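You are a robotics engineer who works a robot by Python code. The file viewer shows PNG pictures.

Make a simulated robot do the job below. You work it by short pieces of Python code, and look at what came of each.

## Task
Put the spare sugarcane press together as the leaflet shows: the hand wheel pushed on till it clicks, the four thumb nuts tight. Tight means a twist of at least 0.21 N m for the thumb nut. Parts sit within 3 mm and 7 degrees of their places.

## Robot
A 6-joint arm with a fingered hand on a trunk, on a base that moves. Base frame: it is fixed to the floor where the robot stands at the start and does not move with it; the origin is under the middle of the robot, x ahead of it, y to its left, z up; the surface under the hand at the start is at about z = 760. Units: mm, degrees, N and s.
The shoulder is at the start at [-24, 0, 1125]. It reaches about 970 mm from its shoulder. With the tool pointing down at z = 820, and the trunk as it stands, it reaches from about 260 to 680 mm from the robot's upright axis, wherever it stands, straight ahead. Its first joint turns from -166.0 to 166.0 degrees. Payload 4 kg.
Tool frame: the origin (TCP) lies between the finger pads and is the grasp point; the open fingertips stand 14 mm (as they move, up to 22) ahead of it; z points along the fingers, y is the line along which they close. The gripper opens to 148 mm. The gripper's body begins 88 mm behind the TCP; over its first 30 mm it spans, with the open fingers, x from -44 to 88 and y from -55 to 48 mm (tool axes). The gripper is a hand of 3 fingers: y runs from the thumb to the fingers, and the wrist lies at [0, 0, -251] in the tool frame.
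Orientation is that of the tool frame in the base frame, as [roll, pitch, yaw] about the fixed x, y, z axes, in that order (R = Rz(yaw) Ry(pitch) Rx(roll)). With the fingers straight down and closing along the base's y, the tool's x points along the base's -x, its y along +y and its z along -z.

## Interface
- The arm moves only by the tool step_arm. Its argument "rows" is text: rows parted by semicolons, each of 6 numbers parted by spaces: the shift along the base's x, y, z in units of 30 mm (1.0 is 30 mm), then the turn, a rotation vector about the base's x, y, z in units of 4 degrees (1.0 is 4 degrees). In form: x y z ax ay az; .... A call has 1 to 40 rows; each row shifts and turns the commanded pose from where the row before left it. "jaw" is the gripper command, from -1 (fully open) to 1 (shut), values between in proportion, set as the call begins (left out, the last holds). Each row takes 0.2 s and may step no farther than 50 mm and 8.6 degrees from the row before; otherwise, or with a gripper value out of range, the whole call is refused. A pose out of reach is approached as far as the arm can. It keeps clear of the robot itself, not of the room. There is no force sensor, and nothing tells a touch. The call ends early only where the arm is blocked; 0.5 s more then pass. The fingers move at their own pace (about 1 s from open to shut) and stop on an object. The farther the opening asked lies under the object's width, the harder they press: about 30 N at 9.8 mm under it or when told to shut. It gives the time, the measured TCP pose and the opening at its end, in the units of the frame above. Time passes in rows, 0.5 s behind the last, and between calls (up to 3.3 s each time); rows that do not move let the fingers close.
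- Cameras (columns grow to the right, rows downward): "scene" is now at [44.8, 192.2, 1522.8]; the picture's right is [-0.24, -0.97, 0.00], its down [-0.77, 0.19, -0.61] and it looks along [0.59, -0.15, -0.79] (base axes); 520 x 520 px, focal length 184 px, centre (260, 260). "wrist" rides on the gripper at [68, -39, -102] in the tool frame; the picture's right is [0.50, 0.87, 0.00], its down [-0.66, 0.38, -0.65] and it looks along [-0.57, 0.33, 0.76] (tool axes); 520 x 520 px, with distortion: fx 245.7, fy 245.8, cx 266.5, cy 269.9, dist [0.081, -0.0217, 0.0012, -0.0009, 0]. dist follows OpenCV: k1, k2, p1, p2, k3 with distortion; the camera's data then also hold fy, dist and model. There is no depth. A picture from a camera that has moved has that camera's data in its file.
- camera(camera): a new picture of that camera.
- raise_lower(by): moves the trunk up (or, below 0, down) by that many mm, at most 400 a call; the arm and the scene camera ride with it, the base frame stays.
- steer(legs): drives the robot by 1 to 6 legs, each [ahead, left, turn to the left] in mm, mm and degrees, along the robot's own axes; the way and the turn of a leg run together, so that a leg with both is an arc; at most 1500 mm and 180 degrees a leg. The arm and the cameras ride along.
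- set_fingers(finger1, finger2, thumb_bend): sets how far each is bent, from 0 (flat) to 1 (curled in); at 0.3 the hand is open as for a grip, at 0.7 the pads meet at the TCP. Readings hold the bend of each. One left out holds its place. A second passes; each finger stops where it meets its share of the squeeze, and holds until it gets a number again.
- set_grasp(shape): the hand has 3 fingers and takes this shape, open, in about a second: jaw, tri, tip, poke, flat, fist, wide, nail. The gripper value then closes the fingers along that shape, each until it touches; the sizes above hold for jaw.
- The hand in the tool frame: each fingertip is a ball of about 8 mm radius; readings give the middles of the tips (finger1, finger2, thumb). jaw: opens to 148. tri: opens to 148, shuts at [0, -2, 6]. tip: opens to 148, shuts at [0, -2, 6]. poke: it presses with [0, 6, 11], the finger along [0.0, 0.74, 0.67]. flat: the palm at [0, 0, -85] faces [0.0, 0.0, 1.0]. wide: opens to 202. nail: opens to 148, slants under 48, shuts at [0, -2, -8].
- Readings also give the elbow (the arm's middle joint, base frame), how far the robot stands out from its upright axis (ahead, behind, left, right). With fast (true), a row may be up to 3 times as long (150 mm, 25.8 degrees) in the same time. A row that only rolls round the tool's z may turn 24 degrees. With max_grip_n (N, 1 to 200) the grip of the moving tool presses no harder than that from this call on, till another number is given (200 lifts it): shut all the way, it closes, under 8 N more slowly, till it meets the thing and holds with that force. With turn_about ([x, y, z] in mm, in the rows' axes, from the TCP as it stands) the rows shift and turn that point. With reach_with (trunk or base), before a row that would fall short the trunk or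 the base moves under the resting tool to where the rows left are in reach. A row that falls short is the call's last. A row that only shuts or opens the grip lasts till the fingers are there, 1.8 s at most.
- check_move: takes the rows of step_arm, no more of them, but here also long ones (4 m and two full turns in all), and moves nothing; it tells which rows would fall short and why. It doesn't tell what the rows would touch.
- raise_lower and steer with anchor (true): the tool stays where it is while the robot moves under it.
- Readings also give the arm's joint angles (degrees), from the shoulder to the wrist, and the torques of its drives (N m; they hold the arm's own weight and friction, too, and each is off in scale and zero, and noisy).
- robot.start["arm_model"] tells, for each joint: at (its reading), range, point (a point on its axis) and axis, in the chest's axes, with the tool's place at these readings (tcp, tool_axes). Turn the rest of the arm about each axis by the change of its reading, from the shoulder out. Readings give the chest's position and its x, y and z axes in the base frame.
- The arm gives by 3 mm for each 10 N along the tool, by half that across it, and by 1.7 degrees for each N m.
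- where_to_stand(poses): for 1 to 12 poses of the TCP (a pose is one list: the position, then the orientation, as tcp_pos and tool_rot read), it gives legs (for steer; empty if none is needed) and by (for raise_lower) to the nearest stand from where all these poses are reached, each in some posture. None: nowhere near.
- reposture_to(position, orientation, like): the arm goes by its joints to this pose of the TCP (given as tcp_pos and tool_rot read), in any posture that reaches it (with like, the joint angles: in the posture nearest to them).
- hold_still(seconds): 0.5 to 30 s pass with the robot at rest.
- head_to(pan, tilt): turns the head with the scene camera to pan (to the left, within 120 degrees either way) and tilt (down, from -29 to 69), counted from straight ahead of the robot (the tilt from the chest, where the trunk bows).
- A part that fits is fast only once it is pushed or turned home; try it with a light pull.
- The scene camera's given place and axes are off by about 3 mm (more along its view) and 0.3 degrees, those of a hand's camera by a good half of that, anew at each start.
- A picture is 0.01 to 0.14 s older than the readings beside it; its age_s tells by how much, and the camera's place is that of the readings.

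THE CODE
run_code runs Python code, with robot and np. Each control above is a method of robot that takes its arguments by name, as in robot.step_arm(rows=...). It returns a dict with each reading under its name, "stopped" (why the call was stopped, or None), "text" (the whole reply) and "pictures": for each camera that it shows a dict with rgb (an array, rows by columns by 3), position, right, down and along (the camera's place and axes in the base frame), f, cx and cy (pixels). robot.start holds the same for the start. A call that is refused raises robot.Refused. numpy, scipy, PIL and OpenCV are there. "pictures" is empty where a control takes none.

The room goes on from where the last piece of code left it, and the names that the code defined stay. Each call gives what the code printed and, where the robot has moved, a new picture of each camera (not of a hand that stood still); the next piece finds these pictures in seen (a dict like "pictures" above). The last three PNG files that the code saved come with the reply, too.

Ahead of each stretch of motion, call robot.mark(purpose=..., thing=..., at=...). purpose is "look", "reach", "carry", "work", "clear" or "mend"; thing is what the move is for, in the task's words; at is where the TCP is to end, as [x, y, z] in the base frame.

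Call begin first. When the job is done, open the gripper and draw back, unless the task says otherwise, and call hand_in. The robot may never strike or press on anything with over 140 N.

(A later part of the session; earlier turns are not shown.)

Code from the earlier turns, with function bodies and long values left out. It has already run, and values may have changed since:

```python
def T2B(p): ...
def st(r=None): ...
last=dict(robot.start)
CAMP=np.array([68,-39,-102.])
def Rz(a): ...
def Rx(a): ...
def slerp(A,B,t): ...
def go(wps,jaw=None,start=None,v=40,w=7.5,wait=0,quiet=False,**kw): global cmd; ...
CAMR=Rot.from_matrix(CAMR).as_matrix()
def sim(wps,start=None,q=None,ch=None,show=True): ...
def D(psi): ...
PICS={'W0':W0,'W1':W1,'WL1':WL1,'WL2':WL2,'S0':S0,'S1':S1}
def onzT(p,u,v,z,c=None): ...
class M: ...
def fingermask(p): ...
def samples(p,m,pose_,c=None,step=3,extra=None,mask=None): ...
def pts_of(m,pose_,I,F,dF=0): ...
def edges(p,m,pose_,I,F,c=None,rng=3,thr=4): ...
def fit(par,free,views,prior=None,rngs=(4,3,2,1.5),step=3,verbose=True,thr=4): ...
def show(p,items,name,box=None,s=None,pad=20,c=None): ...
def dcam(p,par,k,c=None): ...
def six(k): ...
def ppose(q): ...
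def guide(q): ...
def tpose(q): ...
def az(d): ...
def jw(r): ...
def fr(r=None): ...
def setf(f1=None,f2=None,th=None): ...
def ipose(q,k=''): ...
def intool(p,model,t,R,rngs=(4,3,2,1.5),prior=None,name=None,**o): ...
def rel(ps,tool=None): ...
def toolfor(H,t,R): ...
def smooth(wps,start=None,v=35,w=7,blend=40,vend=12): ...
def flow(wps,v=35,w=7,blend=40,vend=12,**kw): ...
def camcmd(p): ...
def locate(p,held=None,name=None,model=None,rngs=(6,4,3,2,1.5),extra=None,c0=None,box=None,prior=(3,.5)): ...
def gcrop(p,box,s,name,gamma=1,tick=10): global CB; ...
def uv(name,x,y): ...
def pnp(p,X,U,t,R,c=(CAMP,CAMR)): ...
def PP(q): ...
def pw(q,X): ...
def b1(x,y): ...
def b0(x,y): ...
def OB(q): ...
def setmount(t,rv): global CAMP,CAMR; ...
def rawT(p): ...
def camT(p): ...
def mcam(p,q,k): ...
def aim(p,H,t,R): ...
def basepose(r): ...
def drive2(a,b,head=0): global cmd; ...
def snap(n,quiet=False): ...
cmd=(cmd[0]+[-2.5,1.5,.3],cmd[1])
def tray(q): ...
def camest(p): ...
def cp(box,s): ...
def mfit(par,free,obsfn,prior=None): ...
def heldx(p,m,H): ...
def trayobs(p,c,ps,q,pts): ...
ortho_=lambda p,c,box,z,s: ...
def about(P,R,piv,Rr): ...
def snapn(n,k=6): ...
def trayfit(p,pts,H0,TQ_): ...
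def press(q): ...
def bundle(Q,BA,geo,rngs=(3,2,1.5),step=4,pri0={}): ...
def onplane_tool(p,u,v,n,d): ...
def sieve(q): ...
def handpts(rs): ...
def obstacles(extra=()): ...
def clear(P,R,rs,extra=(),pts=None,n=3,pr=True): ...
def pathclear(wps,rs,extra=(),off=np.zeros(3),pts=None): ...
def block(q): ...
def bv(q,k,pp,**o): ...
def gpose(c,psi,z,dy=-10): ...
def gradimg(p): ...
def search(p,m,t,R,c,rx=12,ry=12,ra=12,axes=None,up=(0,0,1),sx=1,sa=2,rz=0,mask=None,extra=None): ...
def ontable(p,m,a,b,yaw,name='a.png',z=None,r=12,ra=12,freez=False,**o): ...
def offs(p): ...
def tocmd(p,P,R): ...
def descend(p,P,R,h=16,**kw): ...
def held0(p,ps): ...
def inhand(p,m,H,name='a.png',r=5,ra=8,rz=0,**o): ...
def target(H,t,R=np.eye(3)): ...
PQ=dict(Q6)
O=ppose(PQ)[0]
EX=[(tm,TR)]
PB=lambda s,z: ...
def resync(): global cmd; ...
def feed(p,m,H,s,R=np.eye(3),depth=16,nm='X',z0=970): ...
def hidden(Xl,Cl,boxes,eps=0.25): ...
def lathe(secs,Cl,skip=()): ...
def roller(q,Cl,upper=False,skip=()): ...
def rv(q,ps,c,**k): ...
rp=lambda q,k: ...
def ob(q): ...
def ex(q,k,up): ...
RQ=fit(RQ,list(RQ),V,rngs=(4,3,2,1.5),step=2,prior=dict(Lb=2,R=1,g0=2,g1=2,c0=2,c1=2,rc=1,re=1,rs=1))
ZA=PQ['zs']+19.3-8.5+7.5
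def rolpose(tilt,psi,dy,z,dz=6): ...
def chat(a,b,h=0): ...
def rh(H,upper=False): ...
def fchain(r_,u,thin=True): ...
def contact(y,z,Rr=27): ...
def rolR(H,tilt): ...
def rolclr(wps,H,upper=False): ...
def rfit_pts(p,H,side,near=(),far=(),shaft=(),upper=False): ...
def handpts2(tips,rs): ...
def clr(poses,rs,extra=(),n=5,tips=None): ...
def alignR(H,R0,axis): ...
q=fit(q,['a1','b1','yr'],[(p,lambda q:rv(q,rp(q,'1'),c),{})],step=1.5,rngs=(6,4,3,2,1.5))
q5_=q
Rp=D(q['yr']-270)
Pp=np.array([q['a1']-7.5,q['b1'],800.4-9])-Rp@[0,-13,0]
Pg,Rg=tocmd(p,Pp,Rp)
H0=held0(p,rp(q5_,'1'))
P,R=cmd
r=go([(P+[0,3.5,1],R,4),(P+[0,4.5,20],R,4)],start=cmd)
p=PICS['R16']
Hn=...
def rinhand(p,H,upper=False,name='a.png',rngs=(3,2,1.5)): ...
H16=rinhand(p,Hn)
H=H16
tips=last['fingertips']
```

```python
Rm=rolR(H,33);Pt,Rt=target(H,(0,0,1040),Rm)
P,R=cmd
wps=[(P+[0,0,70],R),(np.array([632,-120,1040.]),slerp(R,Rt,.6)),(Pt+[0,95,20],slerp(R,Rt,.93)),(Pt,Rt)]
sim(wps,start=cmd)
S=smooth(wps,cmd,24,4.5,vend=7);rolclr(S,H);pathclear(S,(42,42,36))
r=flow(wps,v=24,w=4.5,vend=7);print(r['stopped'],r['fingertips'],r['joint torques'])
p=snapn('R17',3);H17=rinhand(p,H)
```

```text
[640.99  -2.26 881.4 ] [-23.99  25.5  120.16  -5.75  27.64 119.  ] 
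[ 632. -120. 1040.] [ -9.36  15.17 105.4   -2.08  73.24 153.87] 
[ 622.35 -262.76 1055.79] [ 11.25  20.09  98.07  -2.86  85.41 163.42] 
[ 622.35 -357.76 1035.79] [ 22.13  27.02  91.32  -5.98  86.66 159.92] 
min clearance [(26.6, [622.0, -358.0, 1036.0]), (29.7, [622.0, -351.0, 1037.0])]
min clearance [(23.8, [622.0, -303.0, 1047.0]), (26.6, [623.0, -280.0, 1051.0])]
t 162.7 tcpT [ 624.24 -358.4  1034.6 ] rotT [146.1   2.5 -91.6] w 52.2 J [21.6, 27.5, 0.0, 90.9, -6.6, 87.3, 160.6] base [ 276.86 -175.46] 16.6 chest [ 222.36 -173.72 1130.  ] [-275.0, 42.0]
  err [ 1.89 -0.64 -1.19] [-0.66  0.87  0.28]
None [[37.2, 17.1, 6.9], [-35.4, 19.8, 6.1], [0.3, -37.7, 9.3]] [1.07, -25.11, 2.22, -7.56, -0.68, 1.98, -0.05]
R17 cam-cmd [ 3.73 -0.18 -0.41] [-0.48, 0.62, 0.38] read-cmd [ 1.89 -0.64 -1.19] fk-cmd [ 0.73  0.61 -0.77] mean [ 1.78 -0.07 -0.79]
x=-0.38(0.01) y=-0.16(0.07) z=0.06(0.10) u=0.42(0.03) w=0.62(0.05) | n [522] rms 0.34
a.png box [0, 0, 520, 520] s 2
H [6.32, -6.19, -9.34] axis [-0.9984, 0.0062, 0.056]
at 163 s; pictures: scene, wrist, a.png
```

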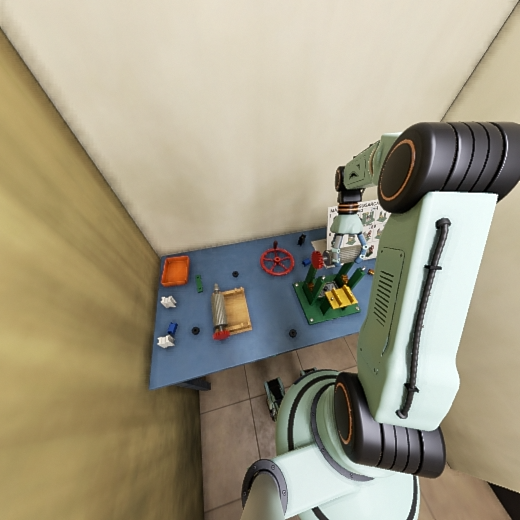

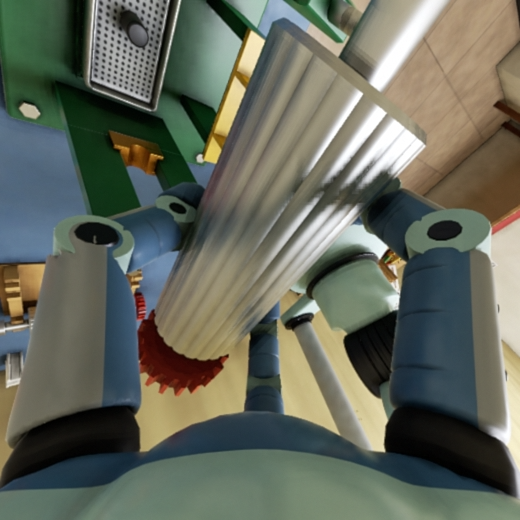

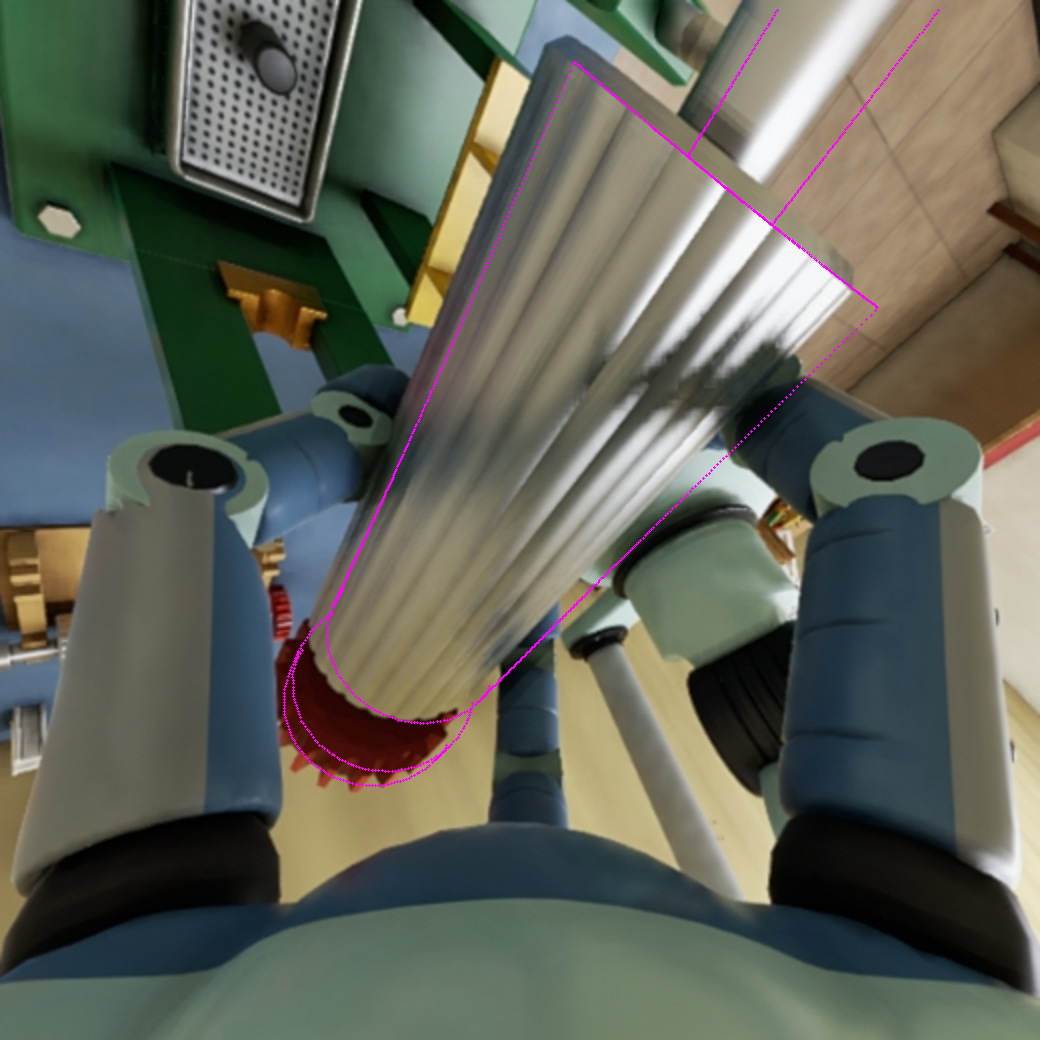

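```python
p=PICS['R17']
Hn=rfit_pts(p,H,side=[(272,22),(250,75),(215,165),(190,235),(157,308),(426,143),(400,172),(350,226),(300,277),(250,332)],near=[(283,18),(426,135),(350,66)],far=[(200,359),(172,347)],shaft=[(370,0),(341,54),(449,0),(382,91)])
print(Hn[0],Hn[1][:,1].round(3).tolist())
H17=rinhand(p,Hn,name='b.png')
H=H17
locate(p,(rh(H),H),'a.png',rngs=(8,6,4,3,2,1.5),prior=(3,.4),box=(0,0,400,260),extra=EX)
```

```text
[ 0.95 -3.72  0.39  1.53  0.96] [-0.   0.4  0.4 -0.8  0.1 -0.3  0.   0.3 -0.4 -0.2 -0.  -0.3  0.3 -0.   0.2  0.   0.3  0.1  0.3  0.  -0.   0.   0.   0. ]
[ 7.65 -9.75 -9.01] [-0.999, 0.012, 0.037]
x=-0.13(0.03) y=-0.70(0.04) z=-0.18(0.06) u=0.39(0.06) w=-0.62(0.04) | n [534] rms 0.29
b.png box [0, 0, 520, 520] s 2
H [7.52, -10.45, -9.19] axis [-0.9996, 0.0014, 0.0299]
Ax=-0.13(0.31) Ay=-2.66(0.42) Az=-3.27(0.41) Au=1.19(0.08) Av=0.28(0.06) Aw=0.03(0.10) | n [348] rms 0.37
tool [ 625.61 -359.38 1034.03] tool-cmd [3.26, -1.62, -1.76] [0.71, 0.9, 0.42]
held rel press [6.91, -2.32, 1035.3] [3.0, 33.76, 1.29]
a.png box [0, 0, 400, 260] s 3.0
at 163 s; pictures: b.png, a.png
```

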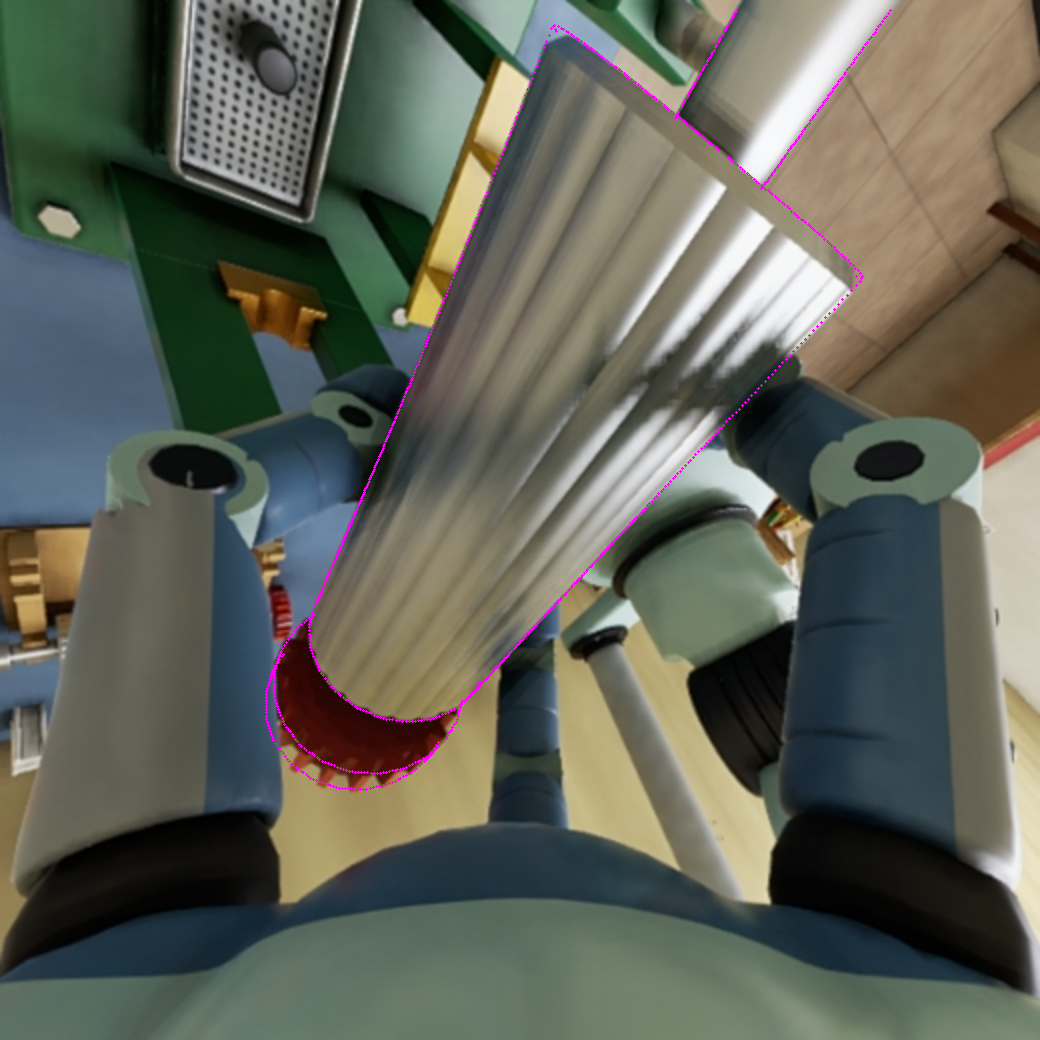

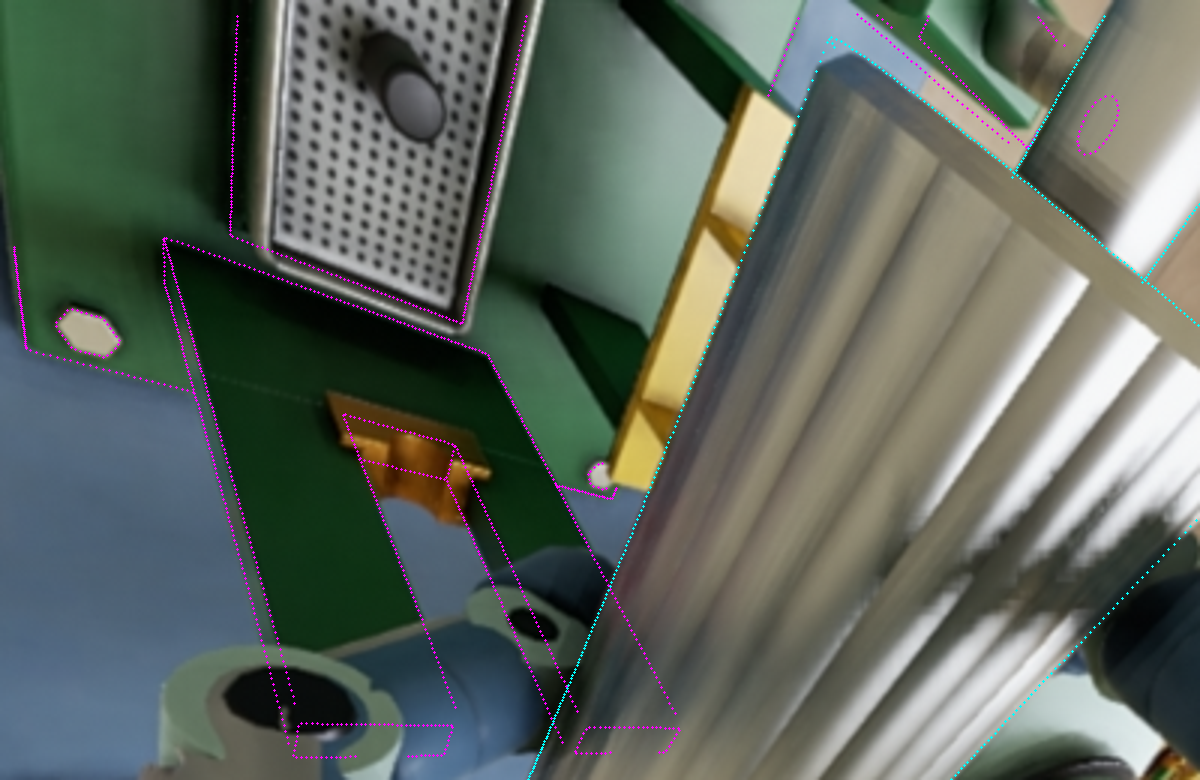

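```python
c=camest(p)
c0=(c[0]+[0.5,1.5,0],c[1])
locate(p,(rh(H),H),'a.png',rngs=(6,4,3,2,1.5),prior=(2,.4),box=(0,0,400,260),extra=EX,c0=c0)
show(p,[(press(PQ),ppose(PQ),p['cloc'])],'b.png',box=(260,0,390,80),s=8)
gcrop(p,(260,0,390,80),8,'c.png',.8)
```

```text
Ax=1.42(0.28) Ay=0.45(0.36) Az=-2.35(0.39) Au=0.40(0.07) Av=0.28(0.06) Aw=0.52(0.10) | n [353] rms 0.32
tool [ 625.11 -356.22 1033.56] tool-cmd [2.76, 1.54, -2.23] [0.06, 0.71, 0.78]
held rel press [6.45, 0.94, 1034.97] [2.22, 33.59, 1.23]
a.png box [0, 0, 400, 260] s 3.0
b.png box [260, 0, 390, 80] s 8
at 163 s; pictures: a.png, b.png, c.png
```

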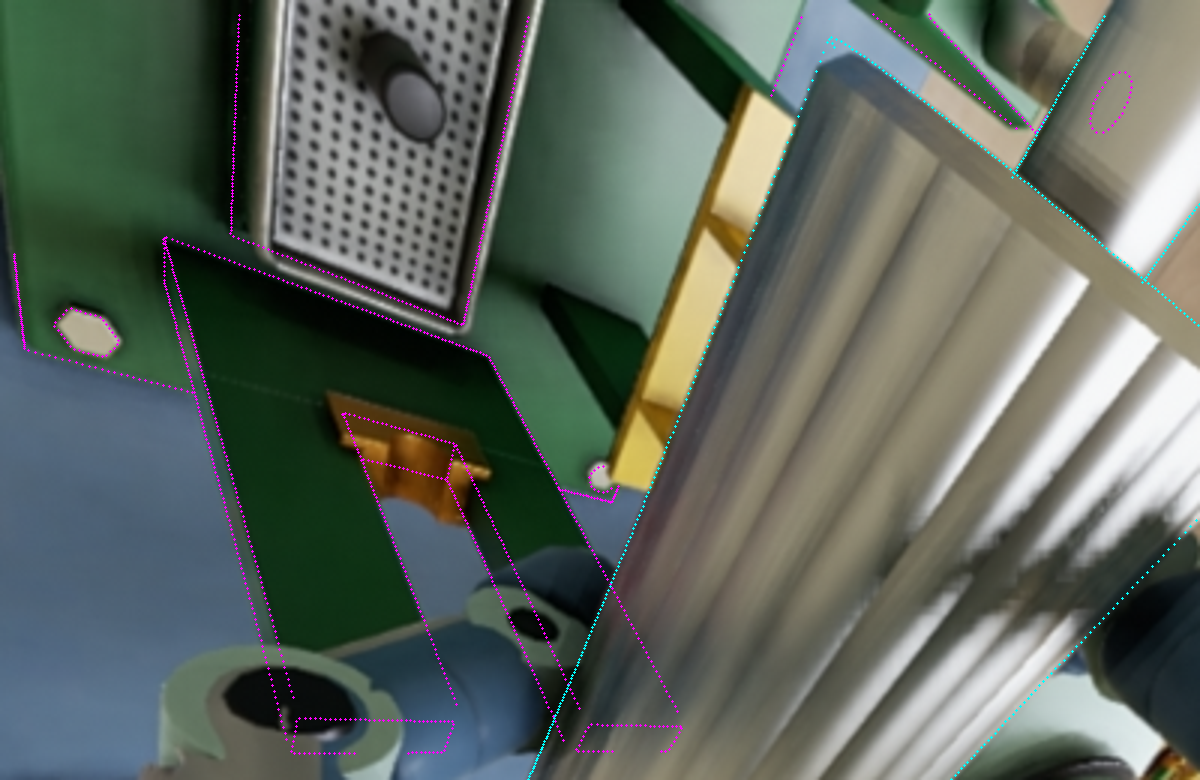

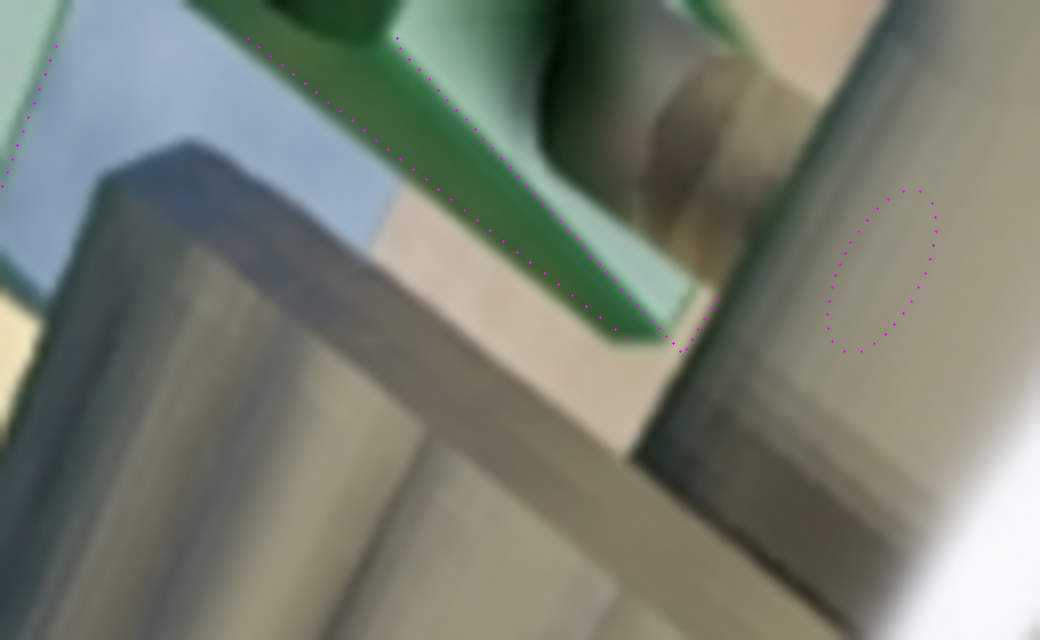

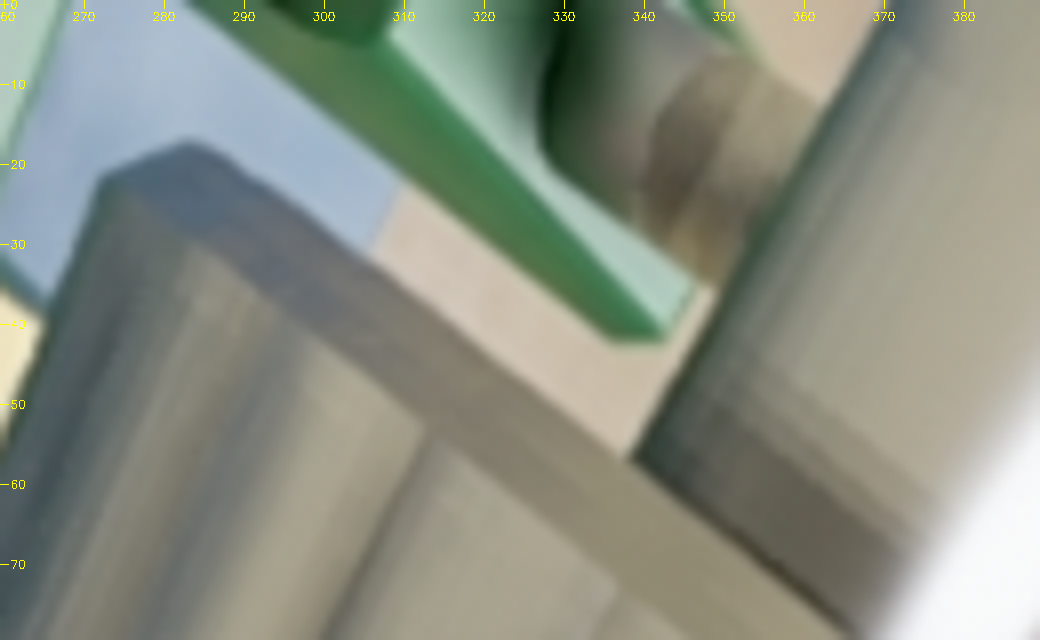

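```python
Rm=rolR(H,33)
Pg,Rg=aim(p,H,(1,0.3,1020),Rm);print(Pg,cmd[0])
Pg2,_=aim(p,H,(1,0.3,915),Rm)
print(clr([target(H,(1,0,z),Rm) for z in np.arange(ZA,1040,4)],(42,42,37.5),n=6,tips=last['fingertips']))
r=go([(Pg,Rg,8),(Pg2+[0,0,15],Rg,14),(Pg2,Rg,8)],start=cmd);print(r['stopped'],r['fingertips'],r['joint torques'])
p=snapn('R18',3);H18=rinhand(p,H,name='b.png')
locate(p,(rh(H18),H18),'a.png',rngs=(6,4,3,2,1.5),prior=(2,.4),box=(0,0,520,400),extra=EX);print(p['hp'][1][:,1].round(4).tolist())
```

```text
[ 616.92 -358.44 1020.4 ] [ 622.35 -357.76 1035.79]
[('post/mid', 2.4), ('post/prox', 2.4), ('guide/tip', 4.5), ('knob/tip', 5.2), ('gwall/tip', 5.4), ('shelf/tip', 8.7)]
t 165.5 tcpT [ 618.44 -356.14  913.2 ] rotT [146.9   0.8 -91.5] w 52.0 J [20.5, 37.0, 0.0, 96.5, -7.8, 71.0, 164.5] base [ 276.86 -175.46] 16.6 chest [ 222.29 -173.6  1130.  ] [-275.0, 42.0]
  err [ 1.53  2.3  -2.2 ] [-0.53  0.82  0.36]
None [[37.2, 17.1, 6.9], [-35.4, 19.8, 6.1], [0.3, -37.7, 9.3]] [1.23, -26.24, 2.21, -5.74, -0.43, 1.86, -0.04]
R18 cam-cmd [ 2.85  2.1  -1.22] [-0.44, 0.66, 0.45] read-cmd [ 1.53  2.3  -2.2 ] fk-cmd [ 1.08  2.33 -0.63] mean [ 1.49  2.24 -1.35]
x=0.06(0.03) y=-0.05(0.04) z=-0.50(0.06) u=-0.45(0.06) w=-0.14(0.04) | n [476] rms 0.29
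b.png box [0, 0, 520, 520] s 2
H [7.58, -10.5, -9.69] axis [-0.9993, -0.0011, 0.0379]
Ax=-0.49(0.16) Ay=-0.41(0.07) Az=2.28(0.27) Au=-0.05(0.03) Av=0.34(0.04) Aw=-0.15(0.04) | n [349] rms 0.31
tool [ 619.07 -356.58  916.9 ] tool-cmd [2.16, 1.86, 1.5] [-0.49, 1.0, 0.3]
held rel press [0.65, 0.46, 919.13] [-1.22, 33.17, -1.02]
a.png box [0, 0, 520, 400] s 2.31
[0.0075, 0.9998, -0.0178]
at 166 s; pictures: scene, wrist, b.png, a.png
```

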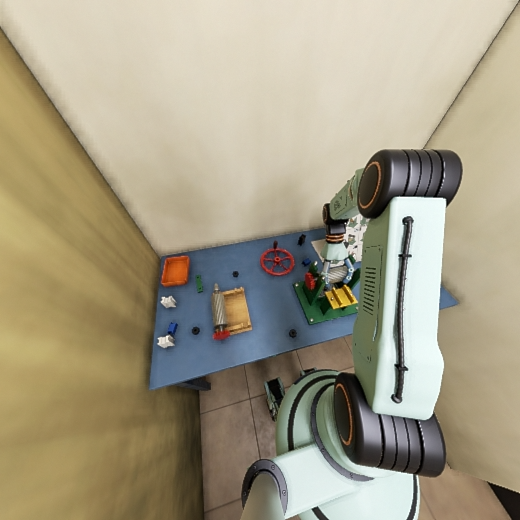

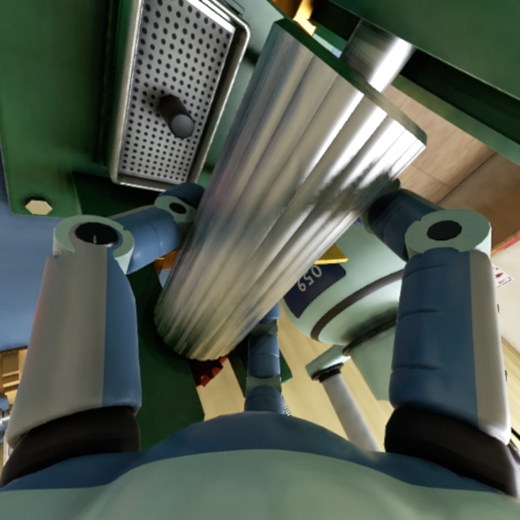

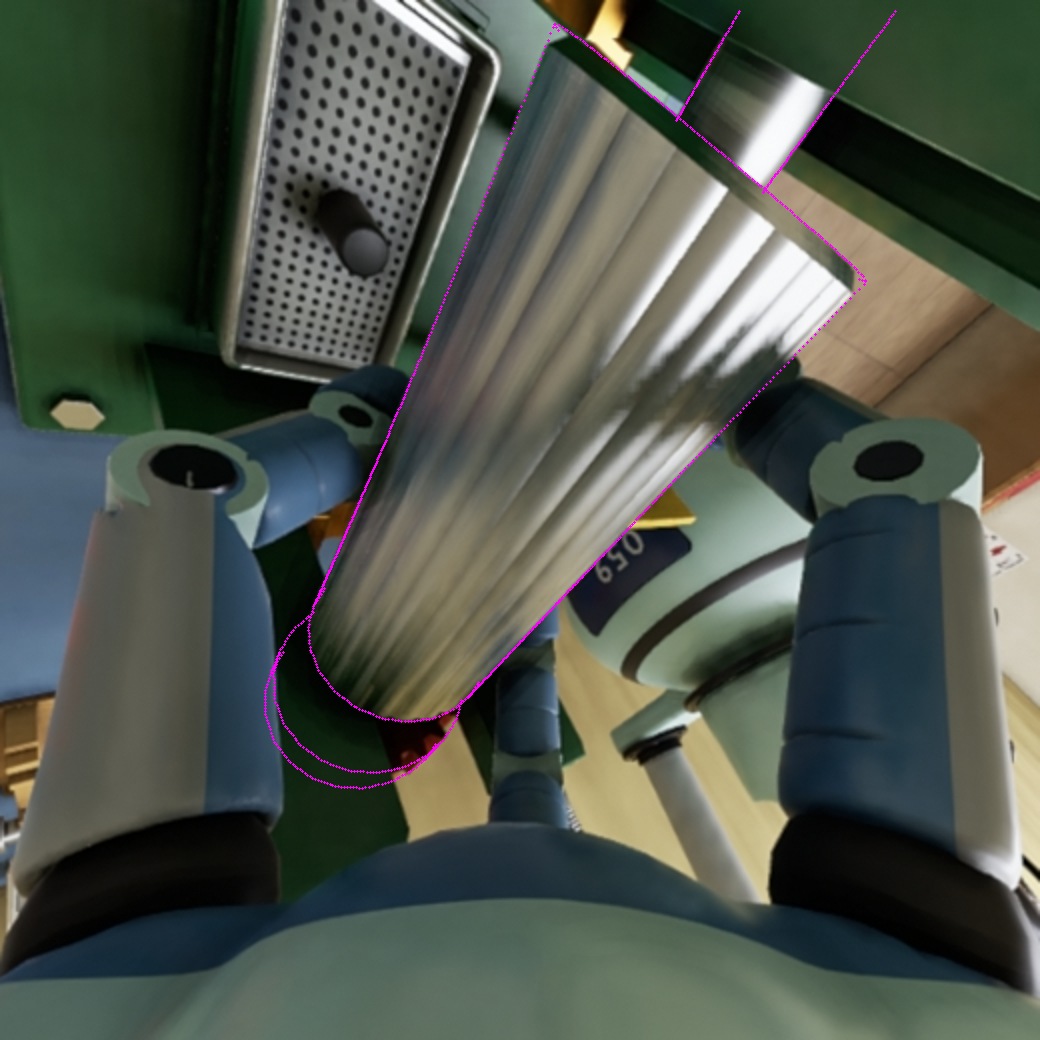

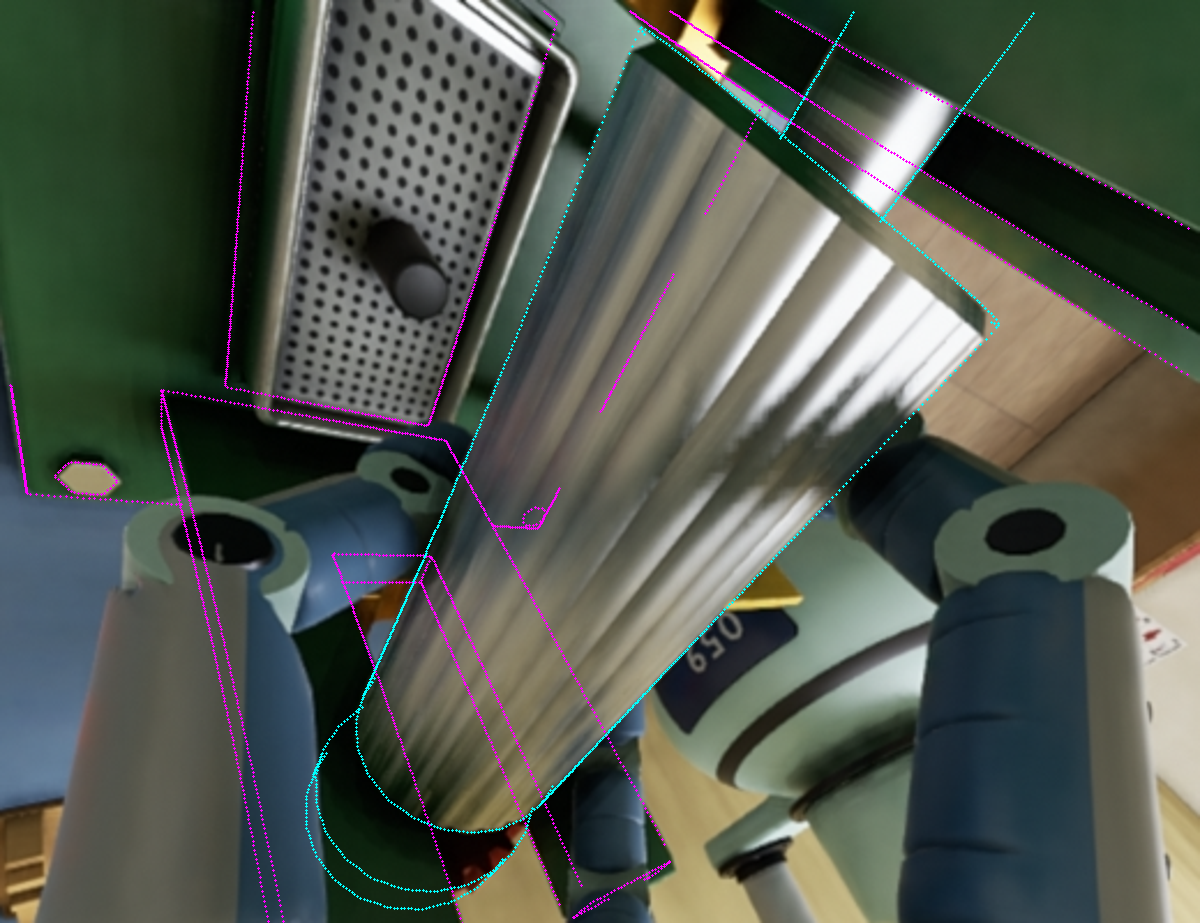

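```python
H=H18
Pg,Rg=aim(p,H,(0.3,0.2,ZA+1.2),rolR(H,33));Rg=slerp(cmd[1],Rg,.7);print(Pg-cmd[0])
r=go([(Pg+[0,0,16],Rg,12),(Pg,Rg,4)],start=cmd);print(r['stopped'],r['fingertips'],r['joint torques'])
p=snapn('R19',3);H19=rinhand(p,H,name='b.png')
locate(p,(rh(H19),H19),'a.png',rngs=(6,4,3,2,1.5),prior=(2,.4),box=(0,0,520,400),extra=EX);print(p['hp'][1][:,1].round(4).tolist())
```

```text
[ -0.39  -0.3  -53.65]
t 167.4 tcpT [ 617.34 -356.33  863.  ] rotT [147.3   1.5 -91.4] w 51.8 J [20.7, 42.6, 0.0, 96.2, -7.4, 65.6, 164.4] base [ 276.86 -175.46] 16.6 chest [ 221.78 -173.55 1130.1 ] [-275.0, 42.0]
  err [0.82 2.41 1.25] [-0.55  0.6   0.2 ]
None [[36.8, 17.8, 7.2], [-35.4, 19.8, 6.1], [0.4, -37.3, 9.0]] [1.3, -24.94, 2.27, -5.61, -0.16, 0.52, 0.0]
R19 cam-cmd [1.28 2.63 0.96] [-0.54, 0.38, 0.27] read-cmd [0.82 2.41 1.25] fk-cmd [-0.34  1.96  1.63] mean [0.25 2.33 1.28]
x=0.02(0.03) y=0.23(0.04) z=-0.37(0.06) u=0.10(0.06) w=0.13(0.04) | n [474] rms 0.29
b.png box [0, 0, 520, 520] s 2
H [7.59, -10.27, -10.06] axis [-0.9993, 0.0012, 0.0361]
Ax=0.59(0.13) Ay=-0.87(0.05) Az=1.01(0.18) Au=0.14(0.02) Av=0.75(0.04) Aw=-0.10(0.03) | n [500] rms 0.28
tool [ 617.69 -356.66  865.  ] tool-cmd [1.16, 2.08, 3.25] [-0.4, 1.13, 0.17]
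held rel press [-0.71, 0.34, 867.57] [-0.07, 33.1, -0.21]
a.png box [0, 0, 520, 400] s 2.31
[0.0044, 1.0, -0.001]
at 167 s; pictures: scene, wrist, b.png, a.png
```

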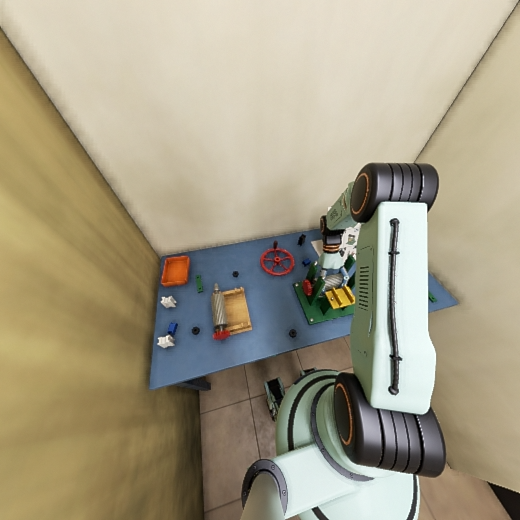

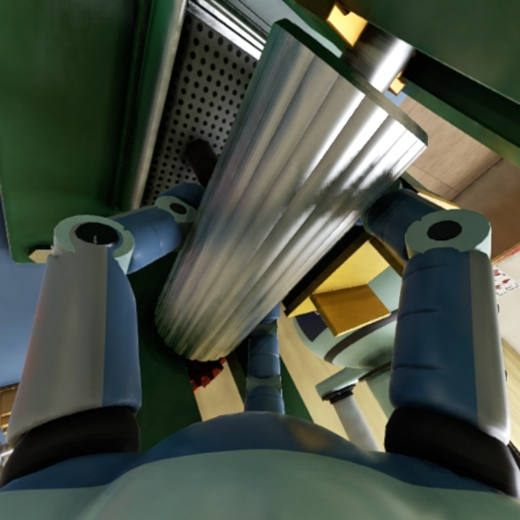

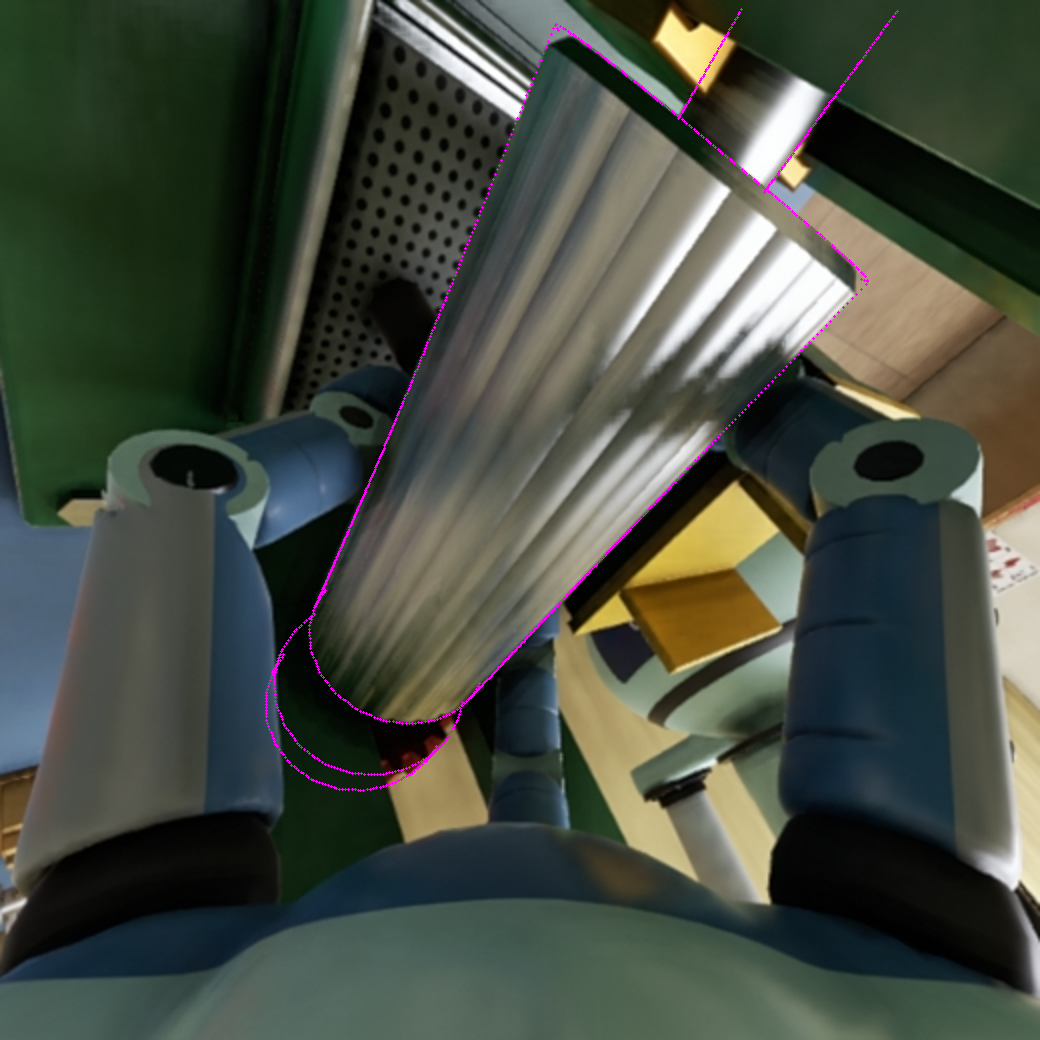

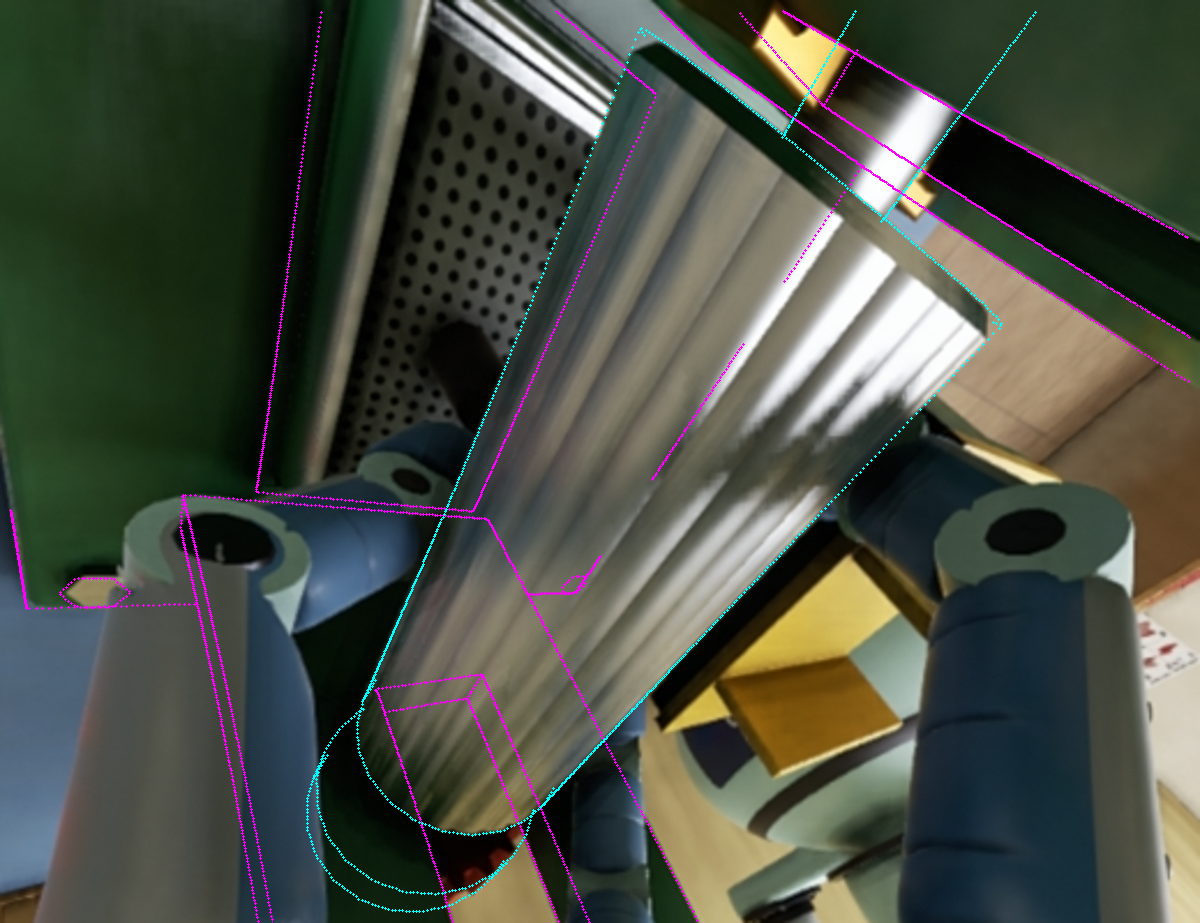

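```python
P,R=cmd
robot.mark(purpose='clear',thing='lower roller',at=T2B(P+[0,0,180]).tolist())
r=setf(.515,.515,.36);st()
p=snapn('R20',3)
off=p['est']-P;print(clr([(P+off+[0,-1,z],R) for z in np.arange(0,170,4)],fr()[:,0],n=6,tips=last['fingertips']))
H20=rinhand(p,H19,name=None)
locate(p,(rh(H20),H20),'a.png',rngs=(6,4,3,2,1.5),prior=(2,.4),box=(0,0,520,400),extra=EX);print(p['hp'][1][:,1].round(4).tolist())
```

```text
bend [0.51, 0.53, 0.34] r,z [[43.8, 7.1], [38.9, 7.0], [79.5, 6.1]] w 90.6
t 168.6 tcpT [ 615.99 -355.61  862.2 ] rotT [147.2   1.6 -91.4] w 90.6 J [20.7, 42.8, 0.0, 96.1, -7.4, 65.7, 164.4] base [ 276.76 -175.43] 16.6 chest [ 221.55 -173.27 1130.  ] [-275.0, 42.0]
R20 cam-cmd [0.59 2.53 0.71] [-0.35, 0.59, 0.35] read-cmd [-0.53  3.13  0.45] fk-cmd [-0.99  2.3   0.63] mean [-0.64  2.65  0.6 ]
[('guide/tip', -1.5), ('gwall/tip', 0.3), ('post/mid', 2.4), ('post/prox', 2.4), ('shelf/tip', 2.7), ('post/cam', 4.3)]
x=0.37(0.02) y=-0.48(0.02) z=-1.81(0.06) u=-0.01(0.06) w=-0.12(0.03) | n [661] rms 0.32
H [7.96, -10.75, -11.87] axis [-0.9993, -0.0009, 0.0363]
Ax=0.51(0.18) Ay=-0.23(0.07) Az=0.48(0.52) Au=0.18(0.03) Av=0.03(0.07) Aw=-0.08(0.04) | n [337] rms 0.26
tool [ 617.69 -356.11  863.21] tool-cmd [1.16, 2.63, 1.46] [-0.17, 0.62, 0.27]
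held rel press [0.66, 0.46, 867.12] [0.12, 32.59, -0.12]
a.png box [0, 0, 520, 400] s 2.31
[0.0045, 1.0, 0.0017]
at 169 s; pictures: scene, wrist, a.png
```

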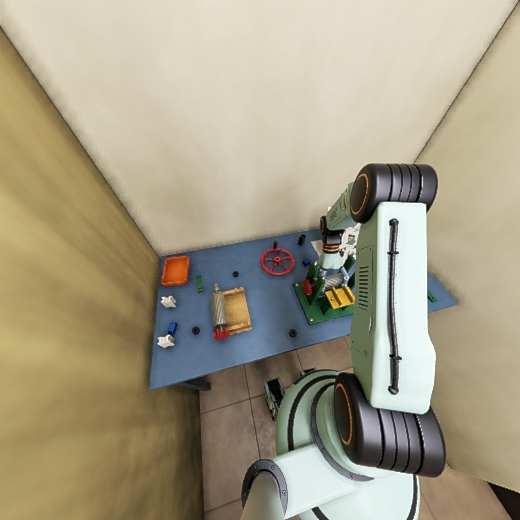

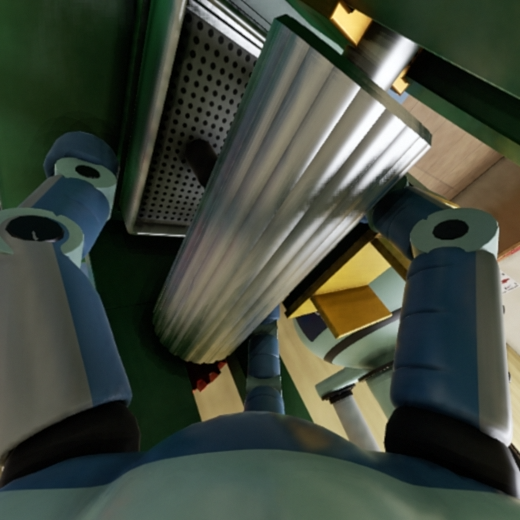

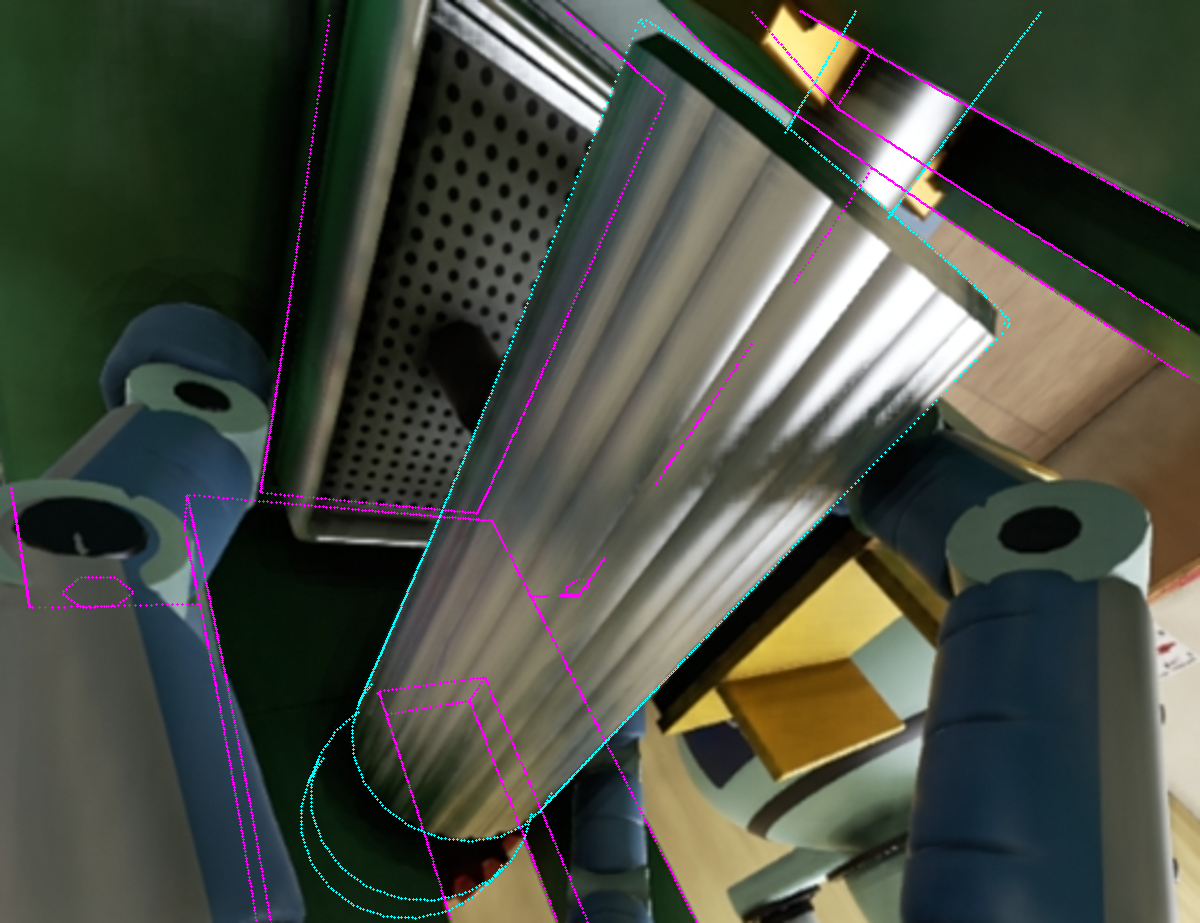

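```python
P,R=cmd
r=go([(P+[1,-.5,5],R,5),(P+[2.2,-1,11],R,6),(P+[3,-1.5,30],R,10),(P+[3,-1.5,70],R,20),(P+[3,-1.5,175],R,30),(P+[3,-1.5,190],R,15)],start=cmd);print(r['stopped'])
p=snapn('R21',4)
locate(p,None,None,rngs=(6,4,3,2,1.5),prior=(2,.4),extra=EX)
q=dict(a=0.,b=0.,z=865.,u=0.,w=0.)
def rpp(q): return (pw(PQ,[q['a'],q['b'],q['z']]),Rx(q['u'])@Rz(q['w']))
q=fit(q,['a','b','z'],[(p,lambda q:rv(RQ,rpp(q),p['cloc']),dict(extra=[(press(PQ),ppose(PQ))]))],step=1.5,rngs=(3,2,1.5))
show(p,[rv(RQ,rpp(q),p['cloc']),(press(PQ),ppose(PQ),p['cloc'])],'a.png',box=(0,0,400,260),s=3)
gcrop(p,(0,0,400,260),3,'b.png',.7)
```

```text
t 171.7 tcpT [ 620.95 -357.52 1050.9 ] rotT [147.3   1.6 -91.5] w 86.0 J [21.7, 25.0, 0.0, 91.8, -7.1, 87.4, 160.8] base [ 276.86 -175.46] 16.6 chest [ 221.81 -173.46 1130.  ] [-275.0, 42.0]
  err [ 1.43  2.73 -0.85] [-0.45  0.6   0.1 ]
None
R21 cam-cmd [ 2.39  2.   -0.39] [-0.45, 0.53, 0.22] read-cmd [ 1.43  2.73 -0.85] fk-cmd [-0.06  2.25 -0.7 ] mean [ 0.92  2.33 -0.65]
Ax=-0.56(0.29) Ay=1.35(0.32) Az=-0.34(0.23) Au=0.09(0.06) Av=-0.06(0.05) Aw=0.06(0.08) | n [400] rms 0.33
tool [ 621.35 -356.87 1051.04] tool-cmd [1.83, 3.37, -0.71] [-0.36, 0.48, 0.28]
a=0.75(0.10) b=-0.05(0.29) z=866.96(0.37) | n [258] rms 0.21
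a.png box [0, 0, 400, 260] s 3
at 172 s; pictures: scene, wrist, a.png, b.png
```

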